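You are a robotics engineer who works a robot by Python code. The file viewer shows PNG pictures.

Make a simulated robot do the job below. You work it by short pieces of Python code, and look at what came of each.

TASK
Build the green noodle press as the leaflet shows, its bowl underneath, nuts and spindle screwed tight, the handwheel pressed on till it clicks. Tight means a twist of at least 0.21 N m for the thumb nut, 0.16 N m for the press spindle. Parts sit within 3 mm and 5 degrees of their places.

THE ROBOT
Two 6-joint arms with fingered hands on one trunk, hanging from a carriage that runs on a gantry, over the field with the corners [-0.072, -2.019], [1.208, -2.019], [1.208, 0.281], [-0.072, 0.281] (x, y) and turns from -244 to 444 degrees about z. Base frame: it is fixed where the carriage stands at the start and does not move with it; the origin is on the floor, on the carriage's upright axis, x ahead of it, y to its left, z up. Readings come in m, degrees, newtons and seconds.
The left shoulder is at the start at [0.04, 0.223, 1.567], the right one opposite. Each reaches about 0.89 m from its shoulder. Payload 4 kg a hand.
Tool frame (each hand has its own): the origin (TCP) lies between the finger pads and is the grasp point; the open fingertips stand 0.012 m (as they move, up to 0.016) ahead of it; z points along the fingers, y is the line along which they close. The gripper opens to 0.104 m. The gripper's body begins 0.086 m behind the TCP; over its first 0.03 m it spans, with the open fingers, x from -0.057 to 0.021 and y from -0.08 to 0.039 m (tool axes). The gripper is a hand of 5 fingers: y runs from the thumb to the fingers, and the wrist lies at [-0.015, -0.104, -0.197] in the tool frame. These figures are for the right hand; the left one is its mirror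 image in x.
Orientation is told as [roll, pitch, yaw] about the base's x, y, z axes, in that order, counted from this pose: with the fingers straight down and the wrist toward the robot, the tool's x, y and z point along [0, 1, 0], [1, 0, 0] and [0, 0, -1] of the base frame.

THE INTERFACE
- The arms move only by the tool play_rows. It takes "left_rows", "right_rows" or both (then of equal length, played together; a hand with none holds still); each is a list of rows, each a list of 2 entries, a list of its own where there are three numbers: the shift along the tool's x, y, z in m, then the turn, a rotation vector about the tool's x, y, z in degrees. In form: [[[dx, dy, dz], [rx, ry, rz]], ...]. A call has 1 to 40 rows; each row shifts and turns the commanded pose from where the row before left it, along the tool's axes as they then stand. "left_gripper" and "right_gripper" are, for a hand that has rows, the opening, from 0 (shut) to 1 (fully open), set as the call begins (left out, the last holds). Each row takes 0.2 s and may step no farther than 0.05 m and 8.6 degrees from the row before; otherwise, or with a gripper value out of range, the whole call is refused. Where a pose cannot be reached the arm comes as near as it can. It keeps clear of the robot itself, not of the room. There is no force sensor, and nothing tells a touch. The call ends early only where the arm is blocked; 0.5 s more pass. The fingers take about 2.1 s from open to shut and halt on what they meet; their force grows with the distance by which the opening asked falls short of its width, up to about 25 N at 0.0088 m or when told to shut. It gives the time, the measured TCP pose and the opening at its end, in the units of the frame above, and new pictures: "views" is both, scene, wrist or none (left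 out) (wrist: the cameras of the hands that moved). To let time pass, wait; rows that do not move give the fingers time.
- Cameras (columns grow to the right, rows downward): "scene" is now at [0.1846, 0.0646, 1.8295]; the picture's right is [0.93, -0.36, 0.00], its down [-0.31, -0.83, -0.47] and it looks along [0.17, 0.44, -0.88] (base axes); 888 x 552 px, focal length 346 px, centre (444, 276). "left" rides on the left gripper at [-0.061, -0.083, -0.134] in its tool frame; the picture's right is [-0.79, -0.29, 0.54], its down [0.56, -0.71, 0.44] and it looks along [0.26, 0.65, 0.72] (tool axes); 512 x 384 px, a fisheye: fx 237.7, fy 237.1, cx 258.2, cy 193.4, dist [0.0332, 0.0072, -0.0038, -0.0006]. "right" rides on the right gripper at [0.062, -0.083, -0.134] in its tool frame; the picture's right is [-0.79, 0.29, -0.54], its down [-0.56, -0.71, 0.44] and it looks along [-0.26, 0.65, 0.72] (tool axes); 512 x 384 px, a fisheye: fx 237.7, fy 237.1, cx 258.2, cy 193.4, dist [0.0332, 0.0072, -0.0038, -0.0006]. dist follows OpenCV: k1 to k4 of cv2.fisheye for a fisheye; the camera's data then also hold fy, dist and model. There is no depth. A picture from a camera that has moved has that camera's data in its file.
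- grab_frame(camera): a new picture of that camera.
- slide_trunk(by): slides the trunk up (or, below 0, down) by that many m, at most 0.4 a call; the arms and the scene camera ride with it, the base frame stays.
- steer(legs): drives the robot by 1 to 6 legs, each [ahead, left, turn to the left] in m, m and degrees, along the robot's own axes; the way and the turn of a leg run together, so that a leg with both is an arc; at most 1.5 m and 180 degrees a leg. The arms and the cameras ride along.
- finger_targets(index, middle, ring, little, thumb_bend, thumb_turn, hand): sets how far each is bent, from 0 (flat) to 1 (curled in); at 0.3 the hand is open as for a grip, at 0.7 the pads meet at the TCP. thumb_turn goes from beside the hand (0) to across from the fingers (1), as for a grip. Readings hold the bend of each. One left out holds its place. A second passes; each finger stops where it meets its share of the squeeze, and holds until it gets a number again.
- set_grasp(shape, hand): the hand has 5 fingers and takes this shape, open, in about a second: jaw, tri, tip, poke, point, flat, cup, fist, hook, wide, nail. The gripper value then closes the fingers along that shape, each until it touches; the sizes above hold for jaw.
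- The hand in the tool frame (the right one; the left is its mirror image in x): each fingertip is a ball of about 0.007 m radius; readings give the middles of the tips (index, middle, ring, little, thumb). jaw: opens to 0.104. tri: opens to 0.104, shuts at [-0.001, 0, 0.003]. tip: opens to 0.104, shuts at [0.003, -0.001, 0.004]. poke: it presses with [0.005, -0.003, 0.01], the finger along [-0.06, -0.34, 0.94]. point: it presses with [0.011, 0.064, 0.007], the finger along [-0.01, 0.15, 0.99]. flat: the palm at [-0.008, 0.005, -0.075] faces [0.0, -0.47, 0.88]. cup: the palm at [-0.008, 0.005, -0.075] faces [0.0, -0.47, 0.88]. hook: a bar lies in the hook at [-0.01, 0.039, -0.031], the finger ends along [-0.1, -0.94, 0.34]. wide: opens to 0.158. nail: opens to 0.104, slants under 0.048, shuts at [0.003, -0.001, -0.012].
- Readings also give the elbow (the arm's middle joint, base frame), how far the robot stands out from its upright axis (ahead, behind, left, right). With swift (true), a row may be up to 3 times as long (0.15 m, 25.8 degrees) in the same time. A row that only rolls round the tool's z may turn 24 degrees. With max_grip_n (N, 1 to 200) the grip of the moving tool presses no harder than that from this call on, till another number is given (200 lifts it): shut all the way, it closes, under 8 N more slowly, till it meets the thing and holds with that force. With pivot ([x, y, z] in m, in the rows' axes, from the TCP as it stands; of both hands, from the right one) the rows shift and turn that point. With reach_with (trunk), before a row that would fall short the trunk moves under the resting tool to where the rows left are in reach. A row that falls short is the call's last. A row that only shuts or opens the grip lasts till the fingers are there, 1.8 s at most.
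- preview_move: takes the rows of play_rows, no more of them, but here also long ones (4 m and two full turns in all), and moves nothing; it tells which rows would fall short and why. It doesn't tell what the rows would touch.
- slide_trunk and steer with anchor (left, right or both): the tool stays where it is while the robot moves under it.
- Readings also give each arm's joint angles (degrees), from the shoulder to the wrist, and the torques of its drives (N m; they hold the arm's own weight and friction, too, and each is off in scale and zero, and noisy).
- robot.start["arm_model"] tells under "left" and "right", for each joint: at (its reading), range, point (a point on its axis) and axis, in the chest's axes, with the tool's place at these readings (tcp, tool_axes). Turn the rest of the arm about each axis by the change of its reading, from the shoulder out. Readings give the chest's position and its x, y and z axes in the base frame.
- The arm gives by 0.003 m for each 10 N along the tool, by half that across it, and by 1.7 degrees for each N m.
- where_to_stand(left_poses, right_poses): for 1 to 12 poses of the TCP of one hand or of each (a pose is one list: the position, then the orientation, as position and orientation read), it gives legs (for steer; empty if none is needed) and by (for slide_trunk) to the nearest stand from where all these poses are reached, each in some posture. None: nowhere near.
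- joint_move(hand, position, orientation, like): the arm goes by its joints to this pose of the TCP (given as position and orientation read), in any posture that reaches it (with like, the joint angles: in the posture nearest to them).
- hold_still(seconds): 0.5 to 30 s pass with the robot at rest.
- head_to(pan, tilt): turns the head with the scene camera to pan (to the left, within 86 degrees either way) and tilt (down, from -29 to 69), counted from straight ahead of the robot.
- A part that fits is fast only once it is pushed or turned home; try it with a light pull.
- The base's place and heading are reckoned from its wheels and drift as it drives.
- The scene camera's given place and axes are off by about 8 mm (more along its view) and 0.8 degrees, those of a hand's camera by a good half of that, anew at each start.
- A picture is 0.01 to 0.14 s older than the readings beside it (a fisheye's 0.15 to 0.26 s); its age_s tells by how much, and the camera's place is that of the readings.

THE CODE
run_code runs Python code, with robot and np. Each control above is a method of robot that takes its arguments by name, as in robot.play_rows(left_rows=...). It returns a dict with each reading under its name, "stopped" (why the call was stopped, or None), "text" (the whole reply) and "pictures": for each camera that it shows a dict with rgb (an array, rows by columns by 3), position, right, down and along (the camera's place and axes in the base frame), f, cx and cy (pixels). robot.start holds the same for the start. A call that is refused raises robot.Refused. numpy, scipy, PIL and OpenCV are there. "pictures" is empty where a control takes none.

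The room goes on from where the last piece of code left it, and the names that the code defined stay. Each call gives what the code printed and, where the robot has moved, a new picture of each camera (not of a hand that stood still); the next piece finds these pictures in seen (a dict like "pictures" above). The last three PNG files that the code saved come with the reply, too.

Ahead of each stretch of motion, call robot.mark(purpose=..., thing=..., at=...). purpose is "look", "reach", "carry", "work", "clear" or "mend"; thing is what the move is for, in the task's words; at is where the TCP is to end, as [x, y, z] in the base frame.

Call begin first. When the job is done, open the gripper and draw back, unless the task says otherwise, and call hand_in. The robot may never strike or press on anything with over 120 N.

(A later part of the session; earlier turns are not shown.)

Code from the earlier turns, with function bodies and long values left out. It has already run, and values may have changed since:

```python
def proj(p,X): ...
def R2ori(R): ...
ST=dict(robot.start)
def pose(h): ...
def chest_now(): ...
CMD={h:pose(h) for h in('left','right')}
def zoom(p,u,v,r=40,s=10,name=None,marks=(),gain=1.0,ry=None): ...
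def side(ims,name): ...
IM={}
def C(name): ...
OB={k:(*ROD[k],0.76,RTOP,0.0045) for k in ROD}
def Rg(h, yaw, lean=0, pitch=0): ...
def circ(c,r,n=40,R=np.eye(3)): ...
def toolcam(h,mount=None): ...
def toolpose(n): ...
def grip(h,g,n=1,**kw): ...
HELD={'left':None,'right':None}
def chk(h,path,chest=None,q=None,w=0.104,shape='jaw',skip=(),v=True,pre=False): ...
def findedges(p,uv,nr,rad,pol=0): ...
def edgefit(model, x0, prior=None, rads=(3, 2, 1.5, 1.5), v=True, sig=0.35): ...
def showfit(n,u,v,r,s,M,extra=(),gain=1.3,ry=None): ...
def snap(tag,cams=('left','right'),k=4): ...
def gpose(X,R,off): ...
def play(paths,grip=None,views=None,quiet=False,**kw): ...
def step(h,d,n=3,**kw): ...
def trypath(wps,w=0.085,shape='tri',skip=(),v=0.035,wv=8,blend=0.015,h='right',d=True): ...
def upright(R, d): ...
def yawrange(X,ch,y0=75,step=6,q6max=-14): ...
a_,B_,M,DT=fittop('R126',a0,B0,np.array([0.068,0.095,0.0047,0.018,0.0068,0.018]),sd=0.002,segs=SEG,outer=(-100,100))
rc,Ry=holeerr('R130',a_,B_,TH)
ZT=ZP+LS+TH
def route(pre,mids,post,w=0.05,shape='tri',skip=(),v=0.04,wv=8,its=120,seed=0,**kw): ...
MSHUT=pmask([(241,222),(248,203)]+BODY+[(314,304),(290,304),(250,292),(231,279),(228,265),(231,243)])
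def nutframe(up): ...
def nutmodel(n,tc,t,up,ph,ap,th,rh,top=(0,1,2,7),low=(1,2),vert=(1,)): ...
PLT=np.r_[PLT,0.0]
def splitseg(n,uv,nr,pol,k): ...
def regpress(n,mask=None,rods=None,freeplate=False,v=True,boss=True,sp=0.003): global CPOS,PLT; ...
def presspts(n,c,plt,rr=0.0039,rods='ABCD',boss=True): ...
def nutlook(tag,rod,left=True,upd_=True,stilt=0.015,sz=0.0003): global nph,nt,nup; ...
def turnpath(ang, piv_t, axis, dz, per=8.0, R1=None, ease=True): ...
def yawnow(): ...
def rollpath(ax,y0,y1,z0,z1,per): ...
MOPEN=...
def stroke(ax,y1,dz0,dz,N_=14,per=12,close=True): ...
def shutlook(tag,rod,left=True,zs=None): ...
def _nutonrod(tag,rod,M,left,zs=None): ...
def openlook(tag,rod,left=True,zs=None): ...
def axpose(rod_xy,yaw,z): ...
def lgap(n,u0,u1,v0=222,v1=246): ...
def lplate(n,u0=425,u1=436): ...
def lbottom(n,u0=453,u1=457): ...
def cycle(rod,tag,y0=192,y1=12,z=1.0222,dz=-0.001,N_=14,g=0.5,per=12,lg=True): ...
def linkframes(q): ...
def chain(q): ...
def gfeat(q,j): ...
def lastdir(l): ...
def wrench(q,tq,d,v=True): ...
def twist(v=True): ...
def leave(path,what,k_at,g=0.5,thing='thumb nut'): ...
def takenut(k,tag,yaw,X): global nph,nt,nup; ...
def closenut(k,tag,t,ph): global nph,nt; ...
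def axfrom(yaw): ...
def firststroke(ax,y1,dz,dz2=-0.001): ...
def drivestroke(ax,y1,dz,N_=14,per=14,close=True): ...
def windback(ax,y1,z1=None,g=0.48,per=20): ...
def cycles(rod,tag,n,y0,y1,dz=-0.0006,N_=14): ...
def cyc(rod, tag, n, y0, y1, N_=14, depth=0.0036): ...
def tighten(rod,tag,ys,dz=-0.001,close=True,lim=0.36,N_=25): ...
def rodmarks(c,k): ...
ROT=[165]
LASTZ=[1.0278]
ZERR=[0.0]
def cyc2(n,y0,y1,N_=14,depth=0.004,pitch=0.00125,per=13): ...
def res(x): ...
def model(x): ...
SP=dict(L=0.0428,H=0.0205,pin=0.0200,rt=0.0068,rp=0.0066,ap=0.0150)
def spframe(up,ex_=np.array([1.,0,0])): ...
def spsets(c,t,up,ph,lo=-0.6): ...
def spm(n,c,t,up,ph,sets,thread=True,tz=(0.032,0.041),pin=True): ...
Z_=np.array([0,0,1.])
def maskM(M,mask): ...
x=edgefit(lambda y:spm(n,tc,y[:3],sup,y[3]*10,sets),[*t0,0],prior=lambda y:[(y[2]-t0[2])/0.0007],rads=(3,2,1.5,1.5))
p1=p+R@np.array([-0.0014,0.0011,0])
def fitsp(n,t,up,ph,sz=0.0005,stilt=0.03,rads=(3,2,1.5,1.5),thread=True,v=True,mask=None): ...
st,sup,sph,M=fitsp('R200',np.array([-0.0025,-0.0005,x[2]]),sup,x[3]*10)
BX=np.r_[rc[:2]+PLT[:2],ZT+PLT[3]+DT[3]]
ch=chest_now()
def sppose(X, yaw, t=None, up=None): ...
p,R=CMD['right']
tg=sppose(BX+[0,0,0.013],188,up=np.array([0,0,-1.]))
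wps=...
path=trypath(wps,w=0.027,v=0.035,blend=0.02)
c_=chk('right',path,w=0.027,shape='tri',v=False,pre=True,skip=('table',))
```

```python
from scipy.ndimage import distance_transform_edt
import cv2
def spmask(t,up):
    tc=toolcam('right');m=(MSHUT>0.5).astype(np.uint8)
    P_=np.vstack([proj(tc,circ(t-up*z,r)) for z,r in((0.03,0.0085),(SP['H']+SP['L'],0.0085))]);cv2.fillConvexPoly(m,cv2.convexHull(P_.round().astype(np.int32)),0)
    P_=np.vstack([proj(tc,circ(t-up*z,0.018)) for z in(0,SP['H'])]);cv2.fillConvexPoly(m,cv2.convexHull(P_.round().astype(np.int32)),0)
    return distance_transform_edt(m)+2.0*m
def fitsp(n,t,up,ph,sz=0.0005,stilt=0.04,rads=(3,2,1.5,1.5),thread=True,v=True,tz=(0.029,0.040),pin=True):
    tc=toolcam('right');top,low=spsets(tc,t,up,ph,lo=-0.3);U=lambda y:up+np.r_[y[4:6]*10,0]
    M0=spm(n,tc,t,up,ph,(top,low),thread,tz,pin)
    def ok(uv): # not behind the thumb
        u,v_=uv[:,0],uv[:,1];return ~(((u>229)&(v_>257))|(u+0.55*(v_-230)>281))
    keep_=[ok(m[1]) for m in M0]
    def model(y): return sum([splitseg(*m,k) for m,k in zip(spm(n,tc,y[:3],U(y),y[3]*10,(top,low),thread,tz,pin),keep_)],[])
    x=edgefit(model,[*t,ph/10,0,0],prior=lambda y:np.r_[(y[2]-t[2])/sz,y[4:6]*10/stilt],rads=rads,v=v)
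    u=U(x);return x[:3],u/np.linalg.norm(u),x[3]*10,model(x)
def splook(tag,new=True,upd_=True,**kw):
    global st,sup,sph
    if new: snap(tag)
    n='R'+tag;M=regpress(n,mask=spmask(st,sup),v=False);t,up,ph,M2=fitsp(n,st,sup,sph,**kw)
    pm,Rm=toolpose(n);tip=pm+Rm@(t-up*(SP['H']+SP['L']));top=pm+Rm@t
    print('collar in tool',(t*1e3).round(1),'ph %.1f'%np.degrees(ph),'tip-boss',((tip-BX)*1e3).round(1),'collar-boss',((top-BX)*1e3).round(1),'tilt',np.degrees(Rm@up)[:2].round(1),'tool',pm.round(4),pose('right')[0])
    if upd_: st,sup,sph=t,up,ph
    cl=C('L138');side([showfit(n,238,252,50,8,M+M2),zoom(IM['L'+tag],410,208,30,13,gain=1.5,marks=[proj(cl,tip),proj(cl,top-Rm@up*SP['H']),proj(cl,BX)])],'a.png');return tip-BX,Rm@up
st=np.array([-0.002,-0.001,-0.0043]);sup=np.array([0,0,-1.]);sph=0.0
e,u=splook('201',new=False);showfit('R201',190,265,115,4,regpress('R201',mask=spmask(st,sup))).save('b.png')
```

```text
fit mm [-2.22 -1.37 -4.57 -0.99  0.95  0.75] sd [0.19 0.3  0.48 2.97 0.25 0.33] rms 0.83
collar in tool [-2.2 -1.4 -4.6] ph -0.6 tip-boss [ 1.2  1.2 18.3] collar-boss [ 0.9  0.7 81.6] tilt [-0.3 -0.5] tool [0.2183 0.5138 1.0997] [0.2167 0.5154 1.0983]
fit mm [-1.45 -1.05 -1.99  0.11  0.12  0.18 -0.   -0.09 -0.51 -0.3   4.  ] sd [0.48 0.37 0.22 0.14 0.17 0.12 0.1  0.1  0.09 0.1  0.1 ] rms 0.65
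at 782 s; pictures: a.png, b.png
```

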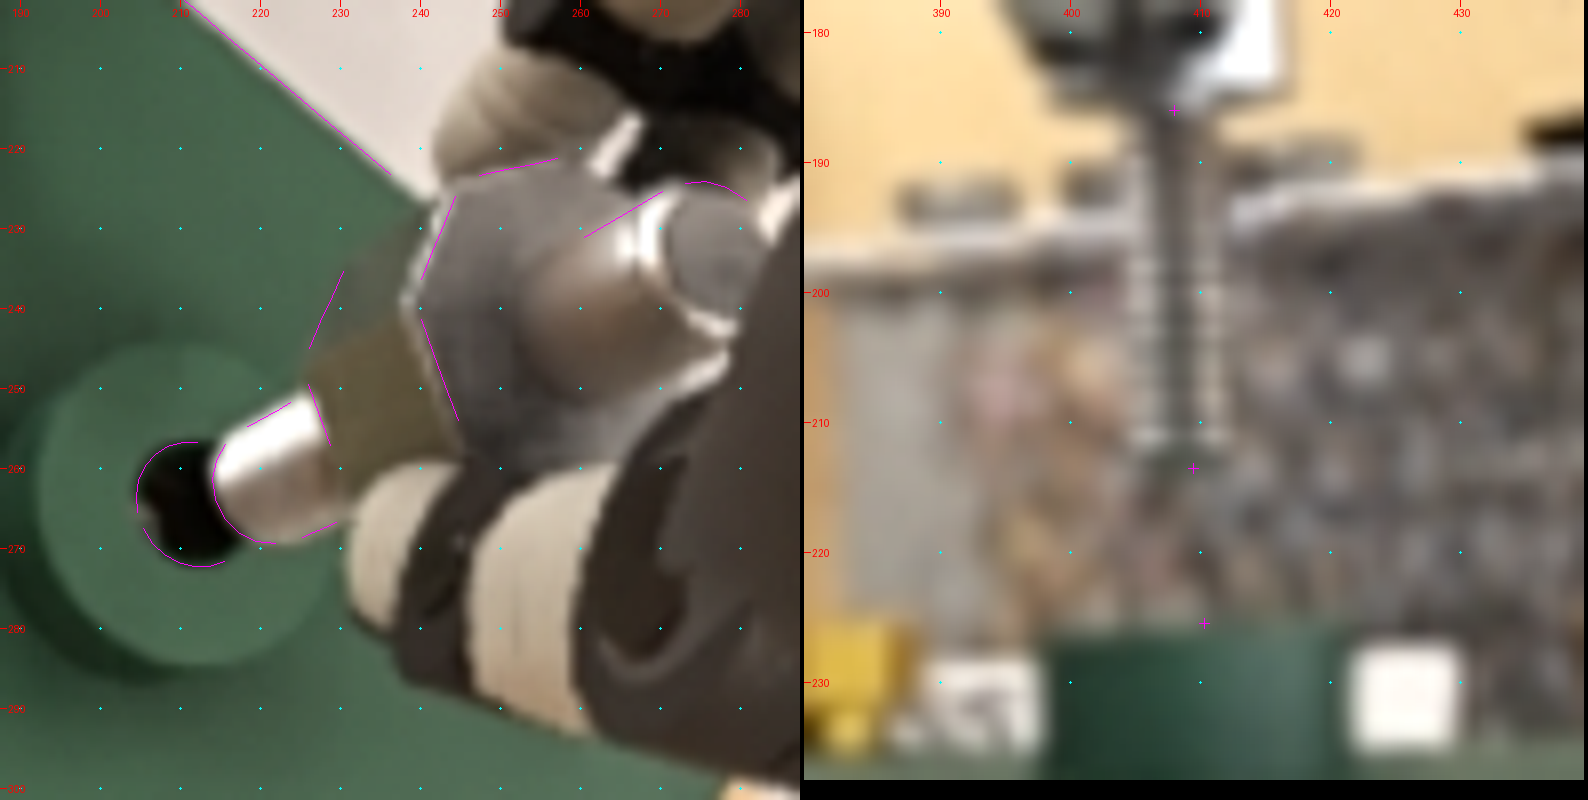

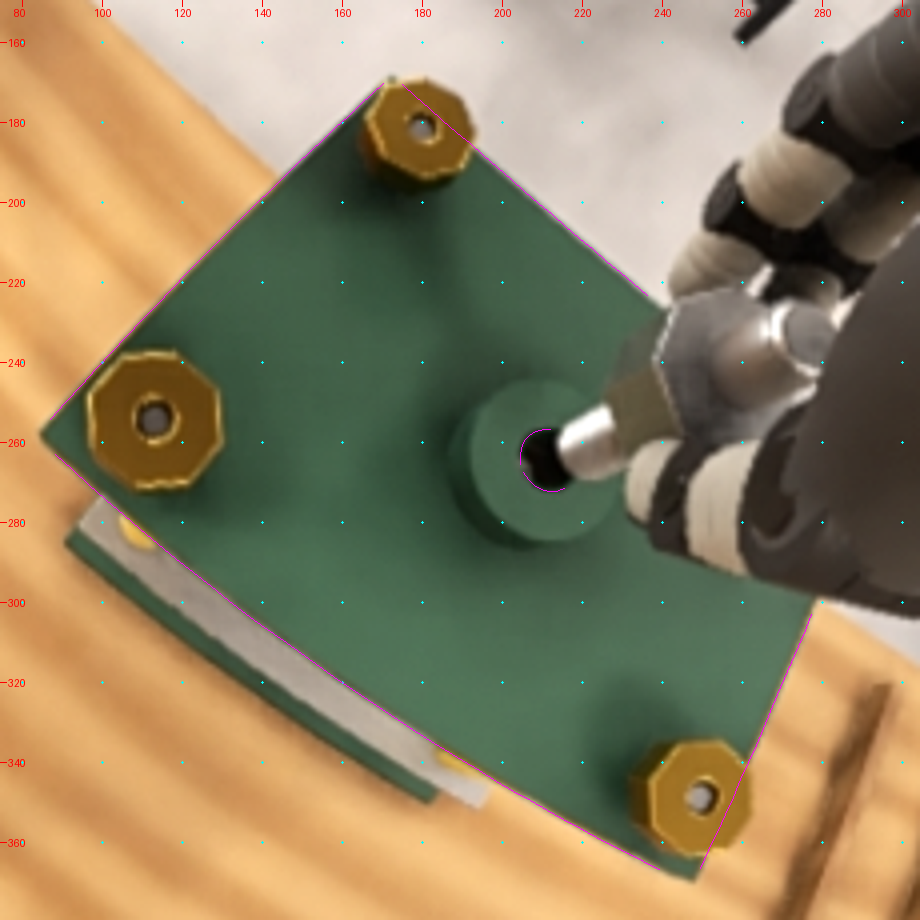

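```python
step('right',[-0.0012,-0.0013,-0.0148],n=3)
e,u=splook('202')
```

```text
right [0.2142 0.5153 1.083 ] [0.0, 0.1, -172.3] err mm [-1.3  3.1  3.1] deg 0.32 w 0.0217 q [29.0, 36.9, 0.0, 83.7, 74.0, -107.5, -73.3]
fit mm [-2.16 -1.53 -4.9  -0.12 -0.16 -0.09] sd [0.19 0.3  0.48 2.88 0.25 0.34] rms 0.92
collar in tool [-2.2 -1.5 -4.9] ph -0.1 tip-boss [-0.8  0.4  3.8] collar-boss [-1.2 -0.1 67.1] tilt [-0.4 -0.5] tool [0.2161 0.5131 1.0849] [0.2142 0.5153 1.083 ]
at 783 s; pictures: scene, right, a.png
```

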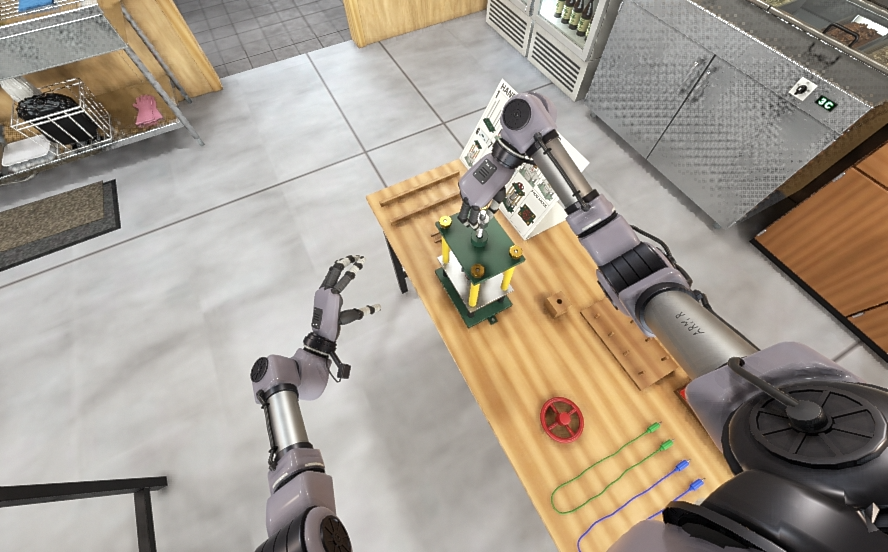

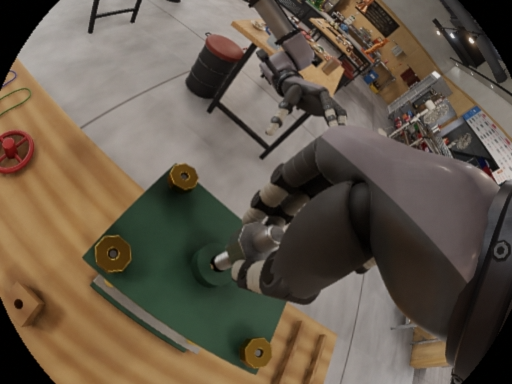

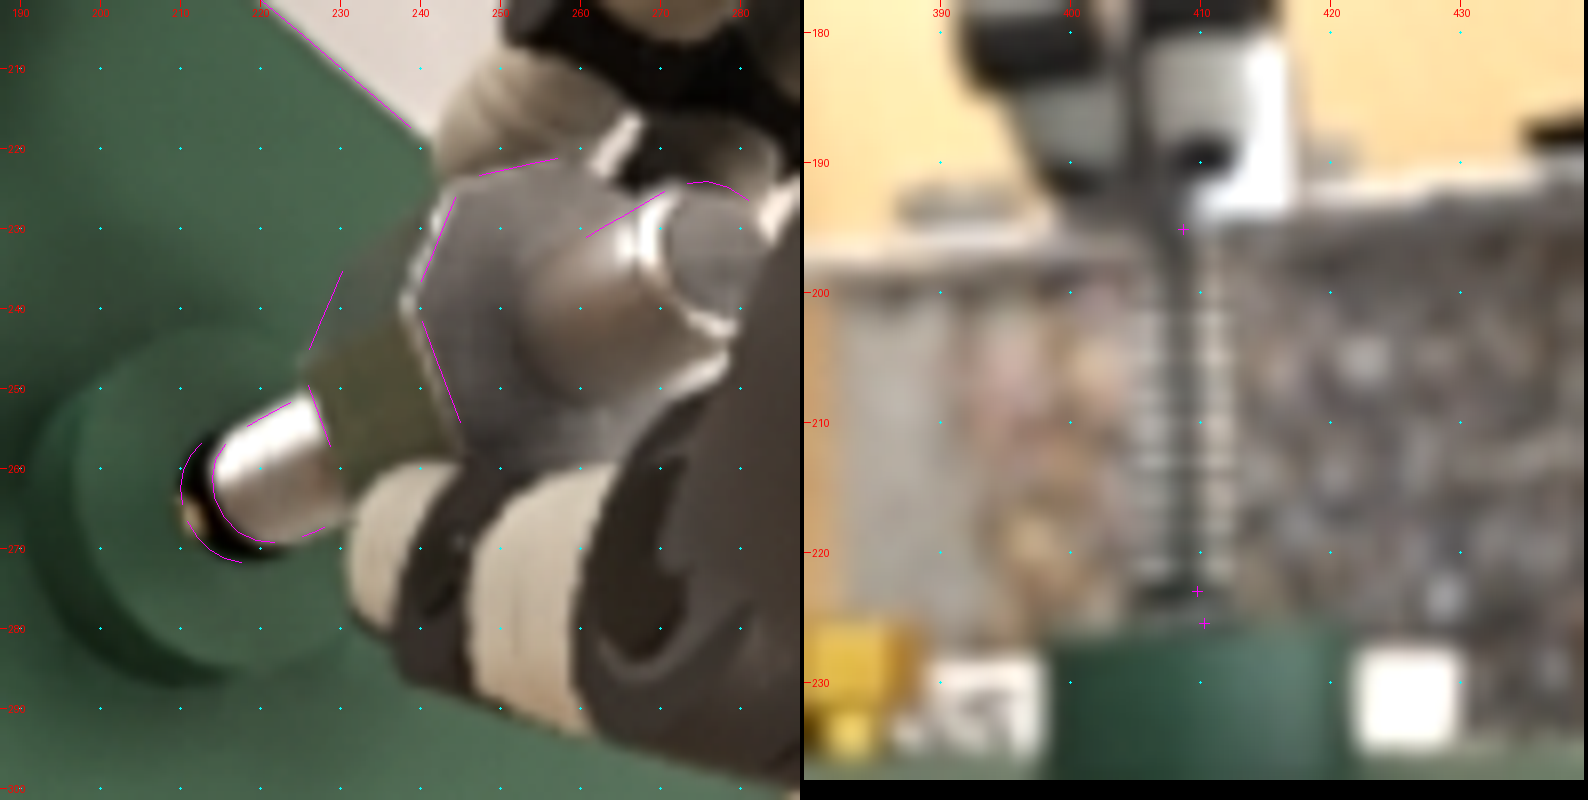

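```python
p,R=CMD['right']
play({'right':[(p+np.array(d)*1e-3,R) for d in[(0.6,-0.4,-0.3),(0.7,-0.5,-2.5),(0.7,-0.5,-5.5),(0.7,-0.5,-8.5)]]});twist()
e,u=splook('203',thread=False,stilt=0.01)
```

```text
right [0.2169 0.512  1.0739] [0.0, 0.1, -172.3] err mm [0.7 0.3 2.5] deg 0.32 w 0.0212 q [28.5, 36.7, 0.0, 82.8, 73.5, -106.9, -74.5]
hand exerts F [-0.7 -0.1 -0.5] M [-0.01  0.01 -0.  ] sd Mz 0.09
fit mm [-1.63 -1.37 -4.58  1.62  0.56 -0.1 ] sd [0.19 0.31 0.48 3.1  0.71 0.76] rms 0.99
collar in tool [-1.6 -1.4 -4.6] ph 0.9 tip-boss [ 0.8 -0.8 -5.1] collar-boss [ 0.5 -1.7 58.1] tilt [-0.3 -0.8] tool [0.2179 0.512  1.0762] [0.2169 0.512  1.0739]
at 784 s; pictures: scene, right, a.png
```

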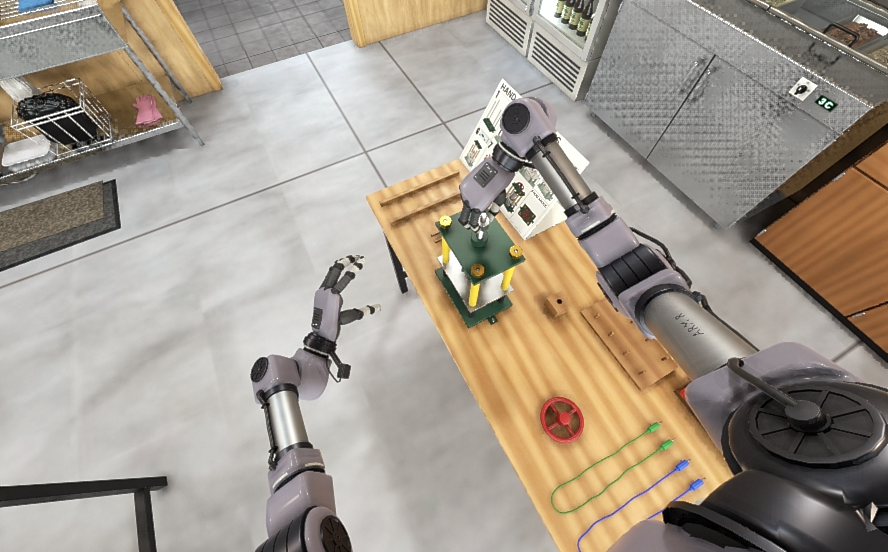

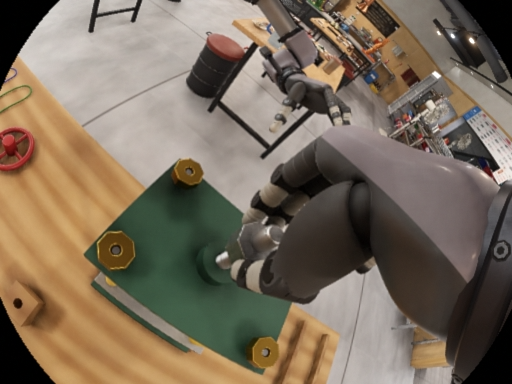

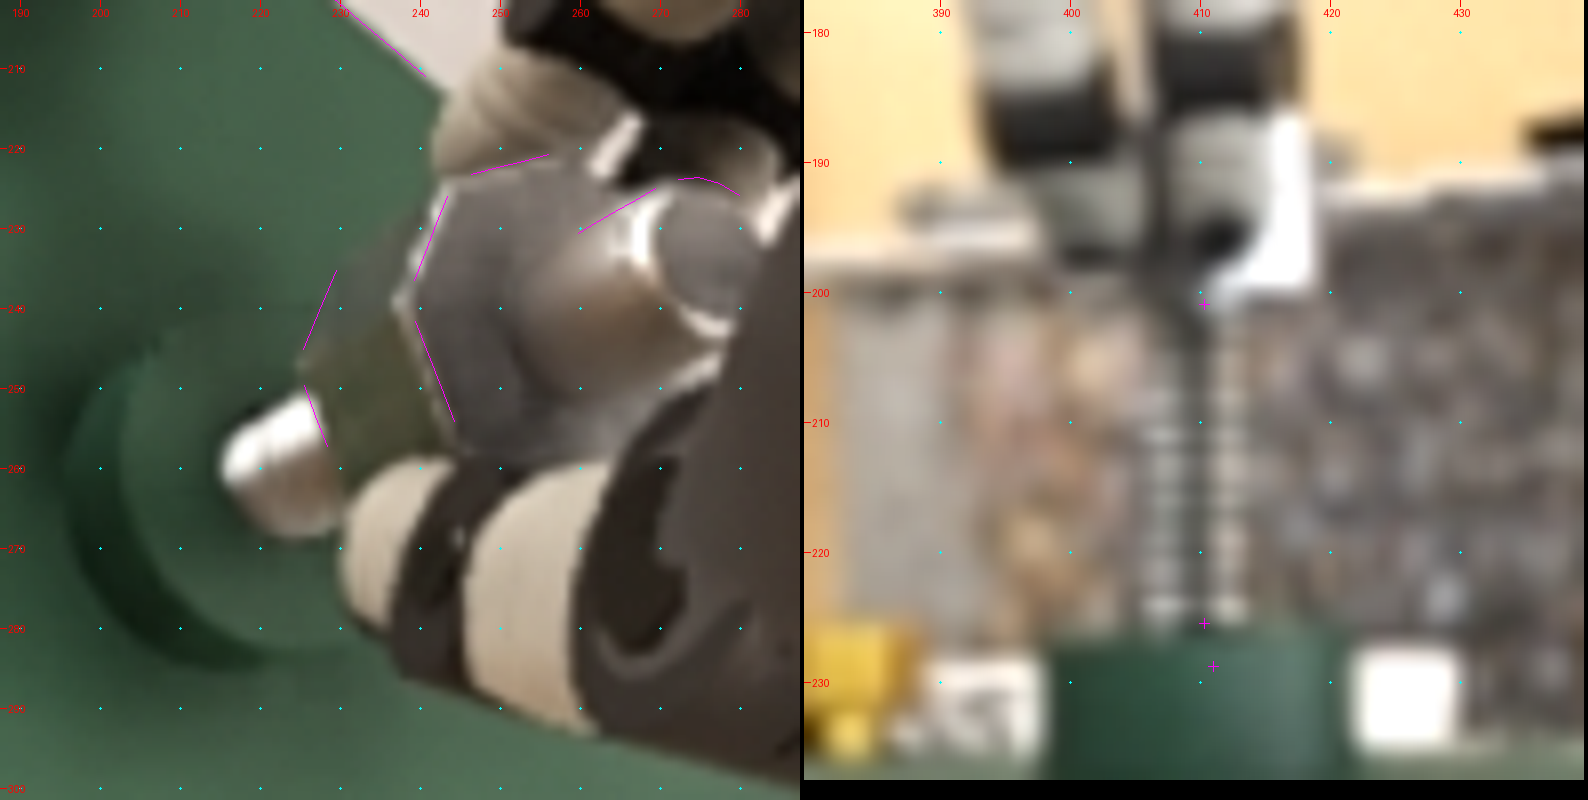

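```python
for i in range(7):
    p,R=CMD['right'];d=np.array([-0.0003,0.0009,-0.005]) if i==0 else np.array([0,0,-0.005])
    play({'right':[(p+d*0.6,R),(p+d,R)]},quiet=True);w=twist(False);er=(pose('right')[0]-CMD['right'][0])*1e3
    print(i,pose('right')[0],er.round(1),w[:3].round(1))
    if w[2]>3 or er[2]>5 or np.abs(w[:2]).max()>5: break
e,u=splook('204',thread=False,stilt=0.01)
```

```text
0 [0.2143 0.5153 1.0698] [-1.6  2.7  3.4] [ 0.   0.5 -0.3]
1 [0.2163 0.5155 1.065 ] [0.4 2.9 3.6] [ 0.1  0.6 -2.8]
2 [0.2142 0.5161 1.0582] [-1.7  3.5  1.8] [-0.5 -0.3 -2.9]
3 [0.2146 0.5147 1.055 ] [-1.3  2.1  3.6] [-0.4  0.4 -1. ]
4 [0.215  0.515  1.0519] [-0.9  2.4  5.5] [-0.8 -1.6  5.1]
fit mm [-1.27 -1.99 -4.57 -1.21  0.28 -0.3 ] sd [0.18 0.32 0.46 2.17 0.59 0.76] rms 0.82
collar in tool [-1.3 -2.  -4.6] ph -0.7 tip-boss [ -0.4   1.  -28.2] collar-boss [-0.5 -0.1 35.1] tilt [-0.1 -1. ] tool [0.2162 0.5139 1.0532] [0.215  0.515  1.0519]
at 788 s; pictures: scene, right, a.png
```

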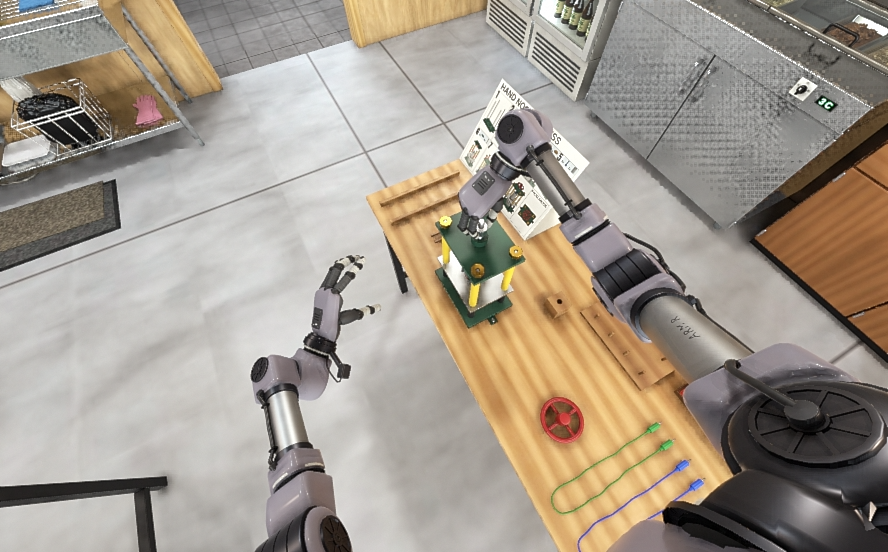

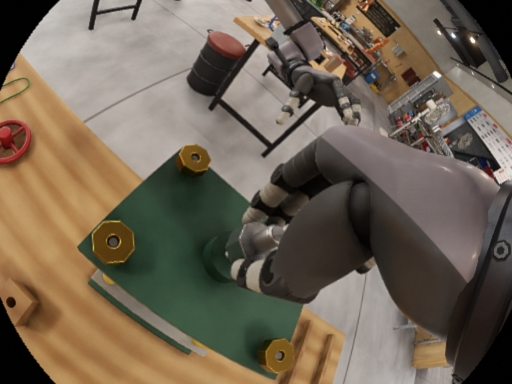

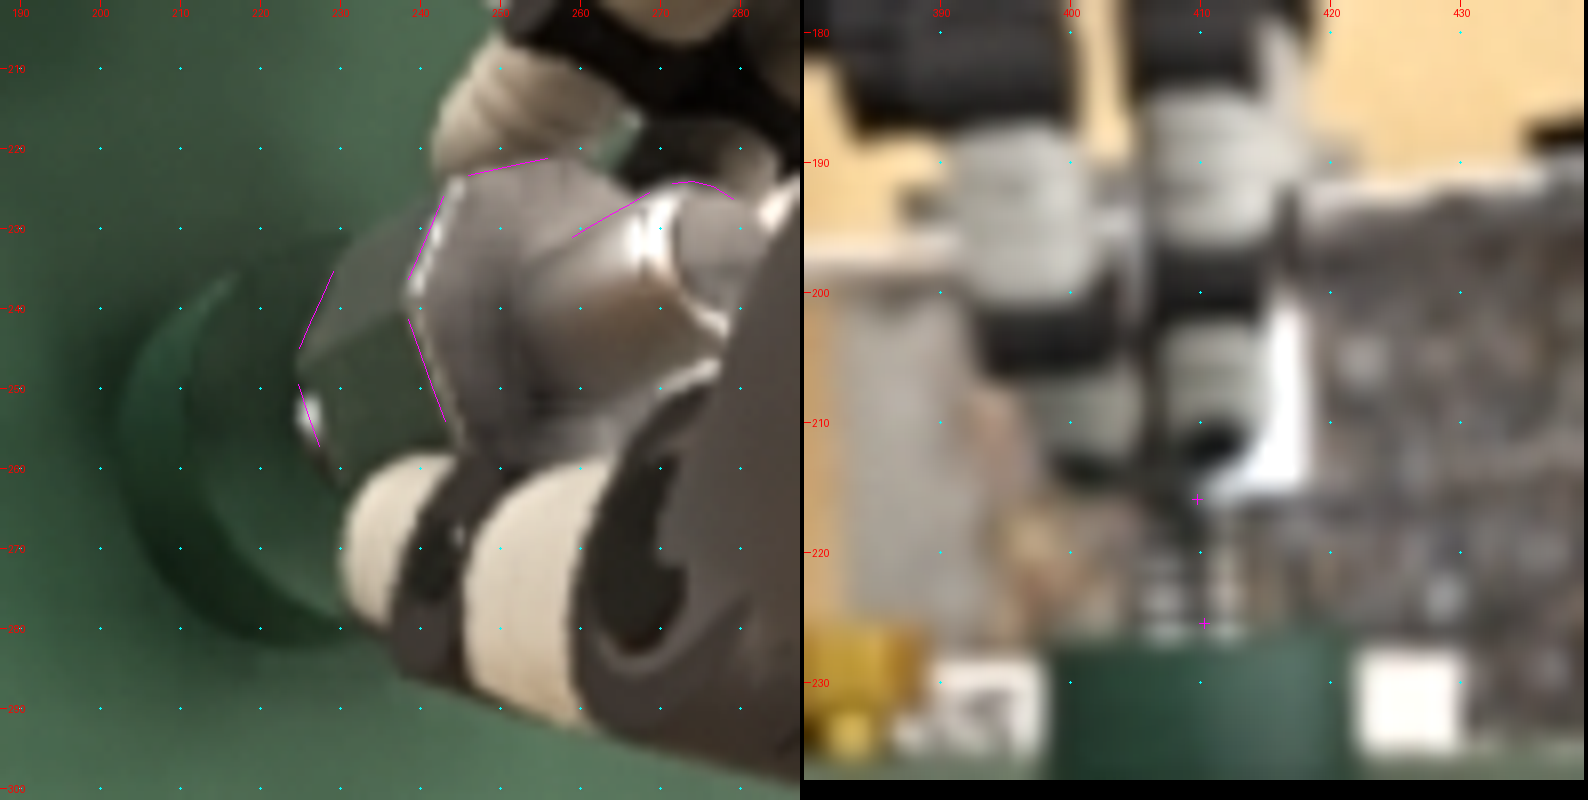

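```python
nt=np.array([-0.0017,-0.0014,-0.005])
CORR={'y':[8,98,188],'x':[-0.001,-0.0006,-0.001],'v':[-0.001,0,0.001]}
AX=axfrom(188);print((AX-BX)*1e3)
robot.mark(purpose='work',thing='press spindle',at=[0.218,0.5155,1.04])
firststroke(AX,98,0.0,-0.0005)
e,u=splook('205',thread=False,stilt=0.005)
drivestroke(AX,8,-0.0008,close=False);e,u=splook('206',thread=False,stilt=0.005)
```

```text
[ 0.0886 -0.3084 17.7509]
right [0.2155 0.518  1.0505] [0.2, 0.1, 98.0] err mm [-0.   1.6  4.6] deg 0.22 w 0.0198 q [5.4, 29.8, 0.0, 109.3, 22.2, -76.5, 15.8]
hand exerts F [1.2 3.5 4.8] M [0.06 0.02 0.07] sd Mz 0.09
fit mm [-1.87 -2.79 -4.92 10.59  0.02 -0.07] sd [0.18 0.3  0.45 2.45 0.43 0.47] rms 1.21
collar in tool [-1.9 -2.8 -4.9] ph 6.1 tip-boss [  1.6  -0.4 -28.9] collar-boss [ 0.6 -0.2 34.4] tilt [-0.9  0.2] tool [0.2169 0.5177 1.0521] [0.2155 0.518  1.0505]
  stroke to 8 err [0.8 0.2 3.2] w 0.0212 F [ 6. -2.  4.] twist 0.02 t 792.3
fit mm [-1.78 -1.76 -5.05 11.99  0.12  0.  ] sd [0.2  0.32 0.47 2.89 0.46 0.48] rms 0.76
collar in tool [-1.8 -1.8 -5.1] ph 6.9 tip-boss [  1.1  -1.  -30.5] collar-boss [ 0.5  0.5 32.8] tilt [-0.5  1.3] tool [0.2206 0.518  1.0504] [0.2197 0.518  1.0483]
at 792 s; pictures: scene, right, a.png
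```

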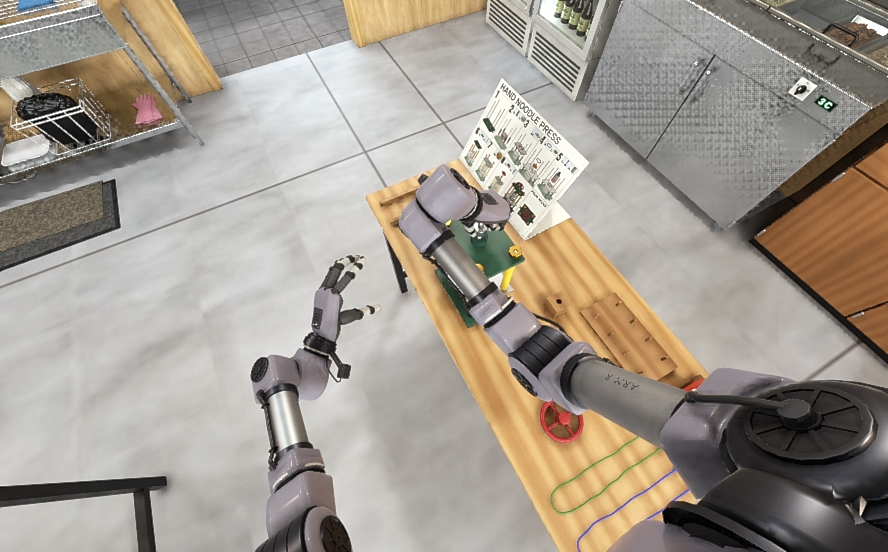

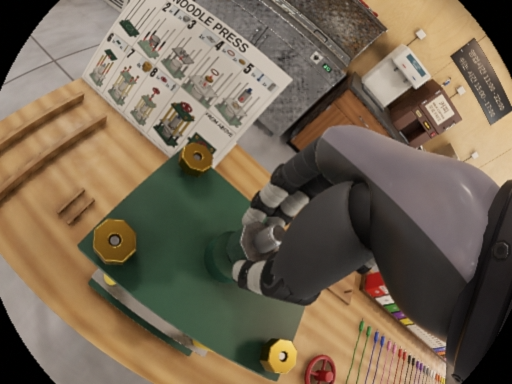

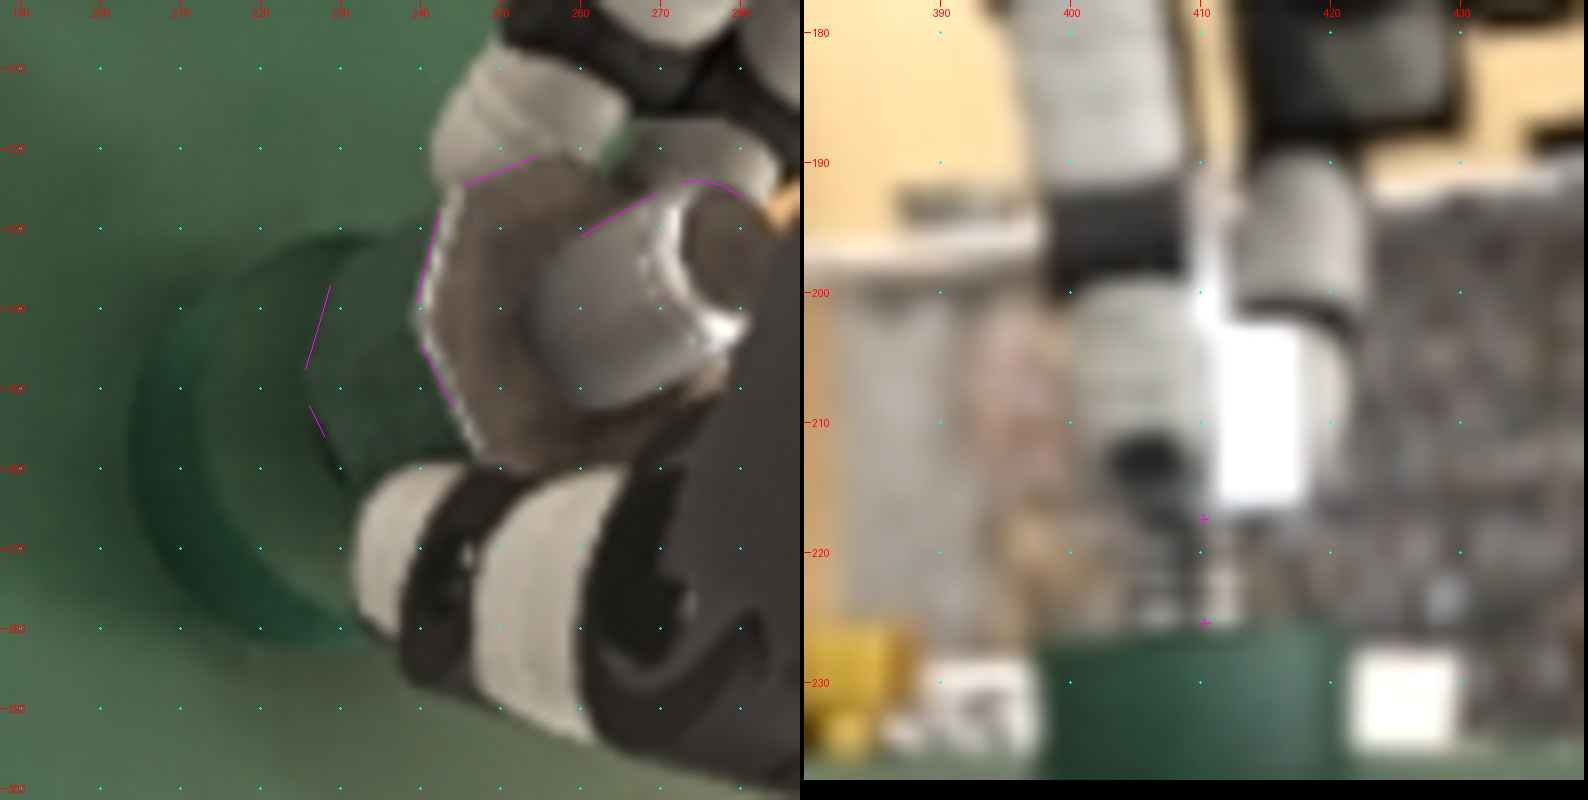

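```python
def spopen(tag,z0,left=True):
    snap(tag,cams=('left','right') if left else('right',));n='R'+tag;pm,Rm=toolpose(n);t0=Rm.T@(np.r_[BX[:2],z0]-pm)
    tc=toolcam('right');m=(MOPEN>0.5).astype(np.uint8);P_=np.vstack([proj(tc,circ(t0+[0,0,z],0.019)) for z in(-0.02,0,SP['H']+0.012)]);cv2.fillConvexPoly(m,cv2.convexHull(P_.round().astype(np.int32)),0)
    M=regpress(n,mask=distance_transform_edt(m)+2.0*m,v=False,boss=False);c=C(n);pm,Rm=toolpose(n);best=None
    for ph0 in np.radians([0,11,22,33]):
        sets=spsets(c,np.r_[BX[:2],z0],Z_,ph0,lo=-0.3)
        M0=spm(n,c,np.r_[BX[:2],z0],Z_,ph0,sets,False);kp=[~(m_[1][:,0]+0.55*(m_[1][:,1]-230)>281) for m_ in M0]
        model=lambda y:sum([splitseg(*m_,k) for m_,k in zip(spm(n,c,y[:3],Z_,y[3]*10,sets,False),kp)],[])
        x=edgefit(model,[*BX[:2],z0,ph0/10],prior=lambda y:(y[:2]-BX[:2])/0.0002,rads=(3,1.5,1.5),v=False)
        sc=np.mean(np.concatenate([np.clip(findedges(IM[n],uv,nr,0.6,pol)[1],0,25) for _,uv,nr,pol in model(x)]))
        if best is None or sc>best[0]: best=(sc,x,model(x))
    _,x,M2=best;t=Rm.T@(x[:3]-pm);yw=R2ori(Rm)[2];wp=np.degrees(x[3]*10)%45
    print('collar top %.4f gap %.1f'%(x[2],(x[2]-SP['H']-BX[2])*1e3),'off',((x[:2]-BX[:2])*1e3).round(1),'in tool',(t*1e3).round(1),'world ph %.1f'%wp,'ph %.1f'%((wp-yw+22.5)%45-22.5),'tool',pm.round(4),pose('right')[0])
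    ims=[showfit(n,238,252,50,8,M+M2)]
    if left: ims.append(zoom(IM['L'+tag],410,225,30,13,gain=1.5))
    side(ims,'a.png');return x[2],t,wp
def spcyc(tag,n,y0=188,y1=8,N_=14,depth=0.005,pitch=0.004):
    for i in range(n):
        windback(AX,y0,LASTZ[0]-depth-ZERR[0],g=0.5);z,t,wp=spopen('%s_%d'%(tag,i),LASTZ[0])
        zt_=toolpose('R%s_%d'%(tag,i))[0][2];zp=pose('right')[0][2]
        ZERR[0]=0.5*(zt_+zp+0.0012)-CMD['right'][0][2];LASTZ[0]=0.5*(z+LASTZ[0]);print('   zerr %.1f'%(ZERR[0]*1e3),'turned so far',ROT[0])
        if t[2]>-0.002 or t[2]<-0.009 or np.abs(t[:2]-[-0.002,-0.0012]).max()>0.0035: print('check grip place');return
        d=pitch*(y0-y1)/360;m=drivestroke(AX,y1,-d,N_);LASTZ[0]-=d;ROT[0]+=y0-y1;print('   tips',ST['right_fingertips'][0],ST['right_fingertips'][1],ST['right_fingertips'][4])
        if m>0.27: print('seated');return
CORR['x'][0]=-0.0018
ROT=[180];LASTZ=[BX[2]+0.0335];ZERR=[0.004]
spcyc('207',3)
```

```text
collar top 1.0575 gap 14.4 off [0.2 0. ] in tool [-0.  -2.6 -6.6] world ph 13.5 ph 5.9 tool [0.2161 0.5152 1.051 ] [0.2152 0.5153 1.0493]
   zerr 3.6 turned so far 180
  stroke to 8 err [ 0.1 -0.7  1.6] w 0.0234 F [ 6. -1.  0.] twist 0.11 t 801.1
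   tips [0.0067, 0.0163, 0.0032] [-0.0106, 0.0162, 0.0023] [-0.0013, -0.0207, 0.003]
collar top 1.0554 gap 12.2 off [ 0.  -0.1] in tool [-1.4 -3.3 -6.3] world ph 11.3 ph 3.8 tool [0.2155 0.5136 1.0491] [0.2144 0.515  1.0485]
   zerr 3.1 turned so far 360
  stroke to 8 err [1.1 2.2 2.7] w 0.0211 F [-1. -4.  0.] twist 0.10 t 809.4
   tips [0.0075, 0.014, 0.0034] [-0.0094, 0.0167, 0.0036] [-0.0011, -0.0215, 0.0038]
collar top 1.0531 gap 9.9 off [0.  0.2] in tool [-0.1 -3.1 -5.6] world ph 34.7 ph -17.8 tool [0.2155 0.5152 1.0475] [0.2158 0.5143 1.0473]
   zerr 3.0 turned so far 540
  stroke to 8 err [0.8 2.5 1.5] w 0.0221 F [ 1. -4.  1.] twist 0.07 t 818.2
   tips [0.0081, 0.0138, 0.0045] [-0.0102, 0.0148, 0.0039] [0.0002, -0.0229, 0.0028]
at 818 s; pictures: scene, right, a.png
```

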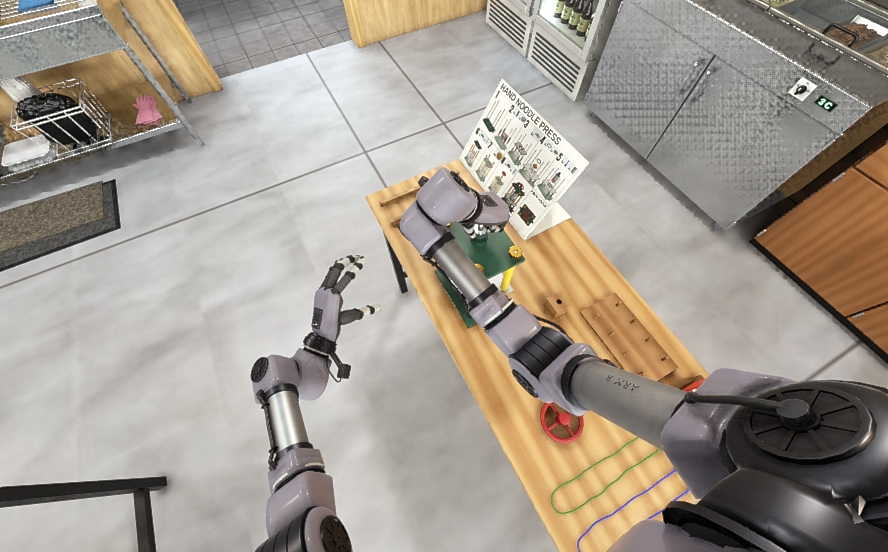

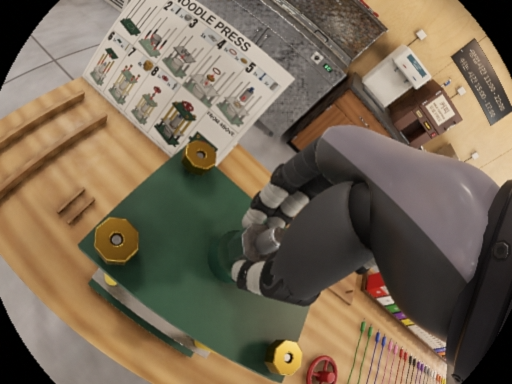

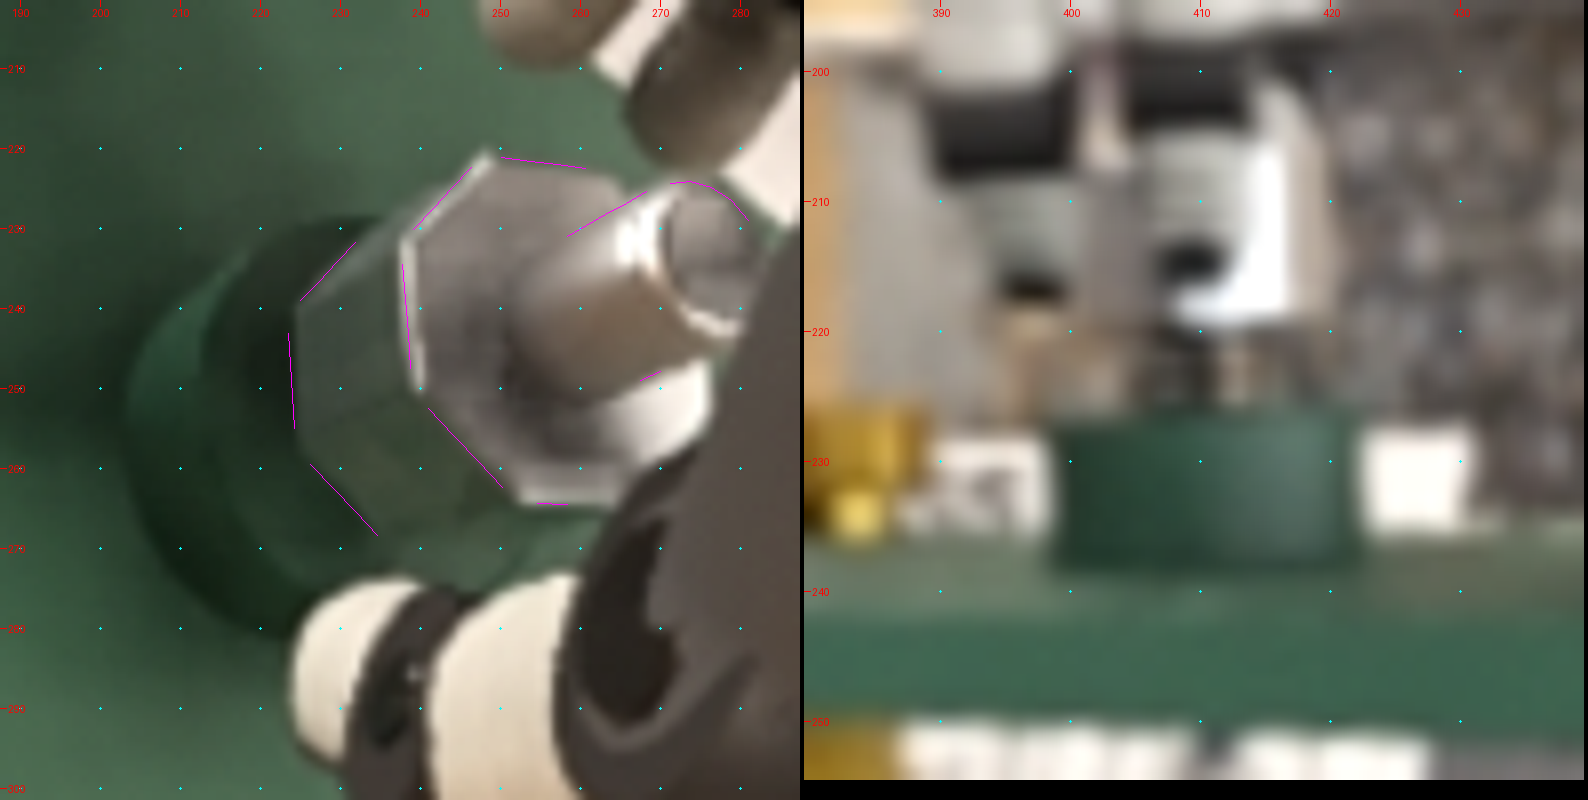

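```python
LASTZ[0]=BX[2]+SP['H']+0.008;CORR['v']=[-0.0005,0,0.0003]
spcyc('208',3)
windback(AX,188,LASTZ[0]-0.0045-ZERR[0],g=0.5);z,t,wp=spopen('209',LASTZ[0])
```

```text
collar top 1.0515 gap 8.3 off [-0.1  0.2] in tool [-1.3 -2.  -6.6] world ph 37.7 ph -14.8 tool [0.2166 0.5141 1.0449] [0.2164 0.5139 1.043 ]
   zerr 1.4 turned so far 720
  stroke to 8 err [-0.1  2.5 -0.1] w 0.023 F [ 1. -2. -1.] twist 0.03 t 826.4
   tips [0.0066, 0.015, 0.0042] [-0.0103, 0.0161, 0.0036] [0.0, -0.0218, 0.0021]
collar top 1.0495 gap 6.3 off [-0.1  0. ] in tool [-1.  -3.6 -5.6] world ph 39.2 ph -13.1 tool [0.2149 0.5141 1.0439] [0.2153 0.5156 1.0428]
   zerr 1.0 turned so far 900
  stroke to 8 err [0.9 1.3 0.5] w 0.0213 F [ 6. -3.  2.] twist 0.15 t 834.7
   tips [0.0078, 0.0149, 0.0039] [-0.0105, 0.0148, 0.0042] [-0.0008, -0.0228, 0.0031]
collar top 1.0475 gap 4.3 off [0.  0.1] in tool [-1.4 -2.7 -5.4] world ph 12.3 ph 4.7 tool [0.216  0.5138 1.0421] [0.2166 0.5147 1.0397]
   zerr 0.1 turned so far 1080
  stroke to 8 err [ 0.1  0.8 -0.8] w 0.0206 F [ 1. -2. -1.] twist 0.09 t 843.1
   tips [0.0069, 0.0158, 0.0036] [-0.0098, 0.0162, 0.0039] [-0.001, -0.0221, 0.0033]
collar top 1.0449 gap 1.8 off [0.1 0.1] in tool [-1.2 -2.8 -4.2] world ph 7.0 ph -0.2 tool [0.216  0.5141 1.0407] [0.2144 0.5142 1.0412]
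at 847 s; pictures: scene, right, a.png
```

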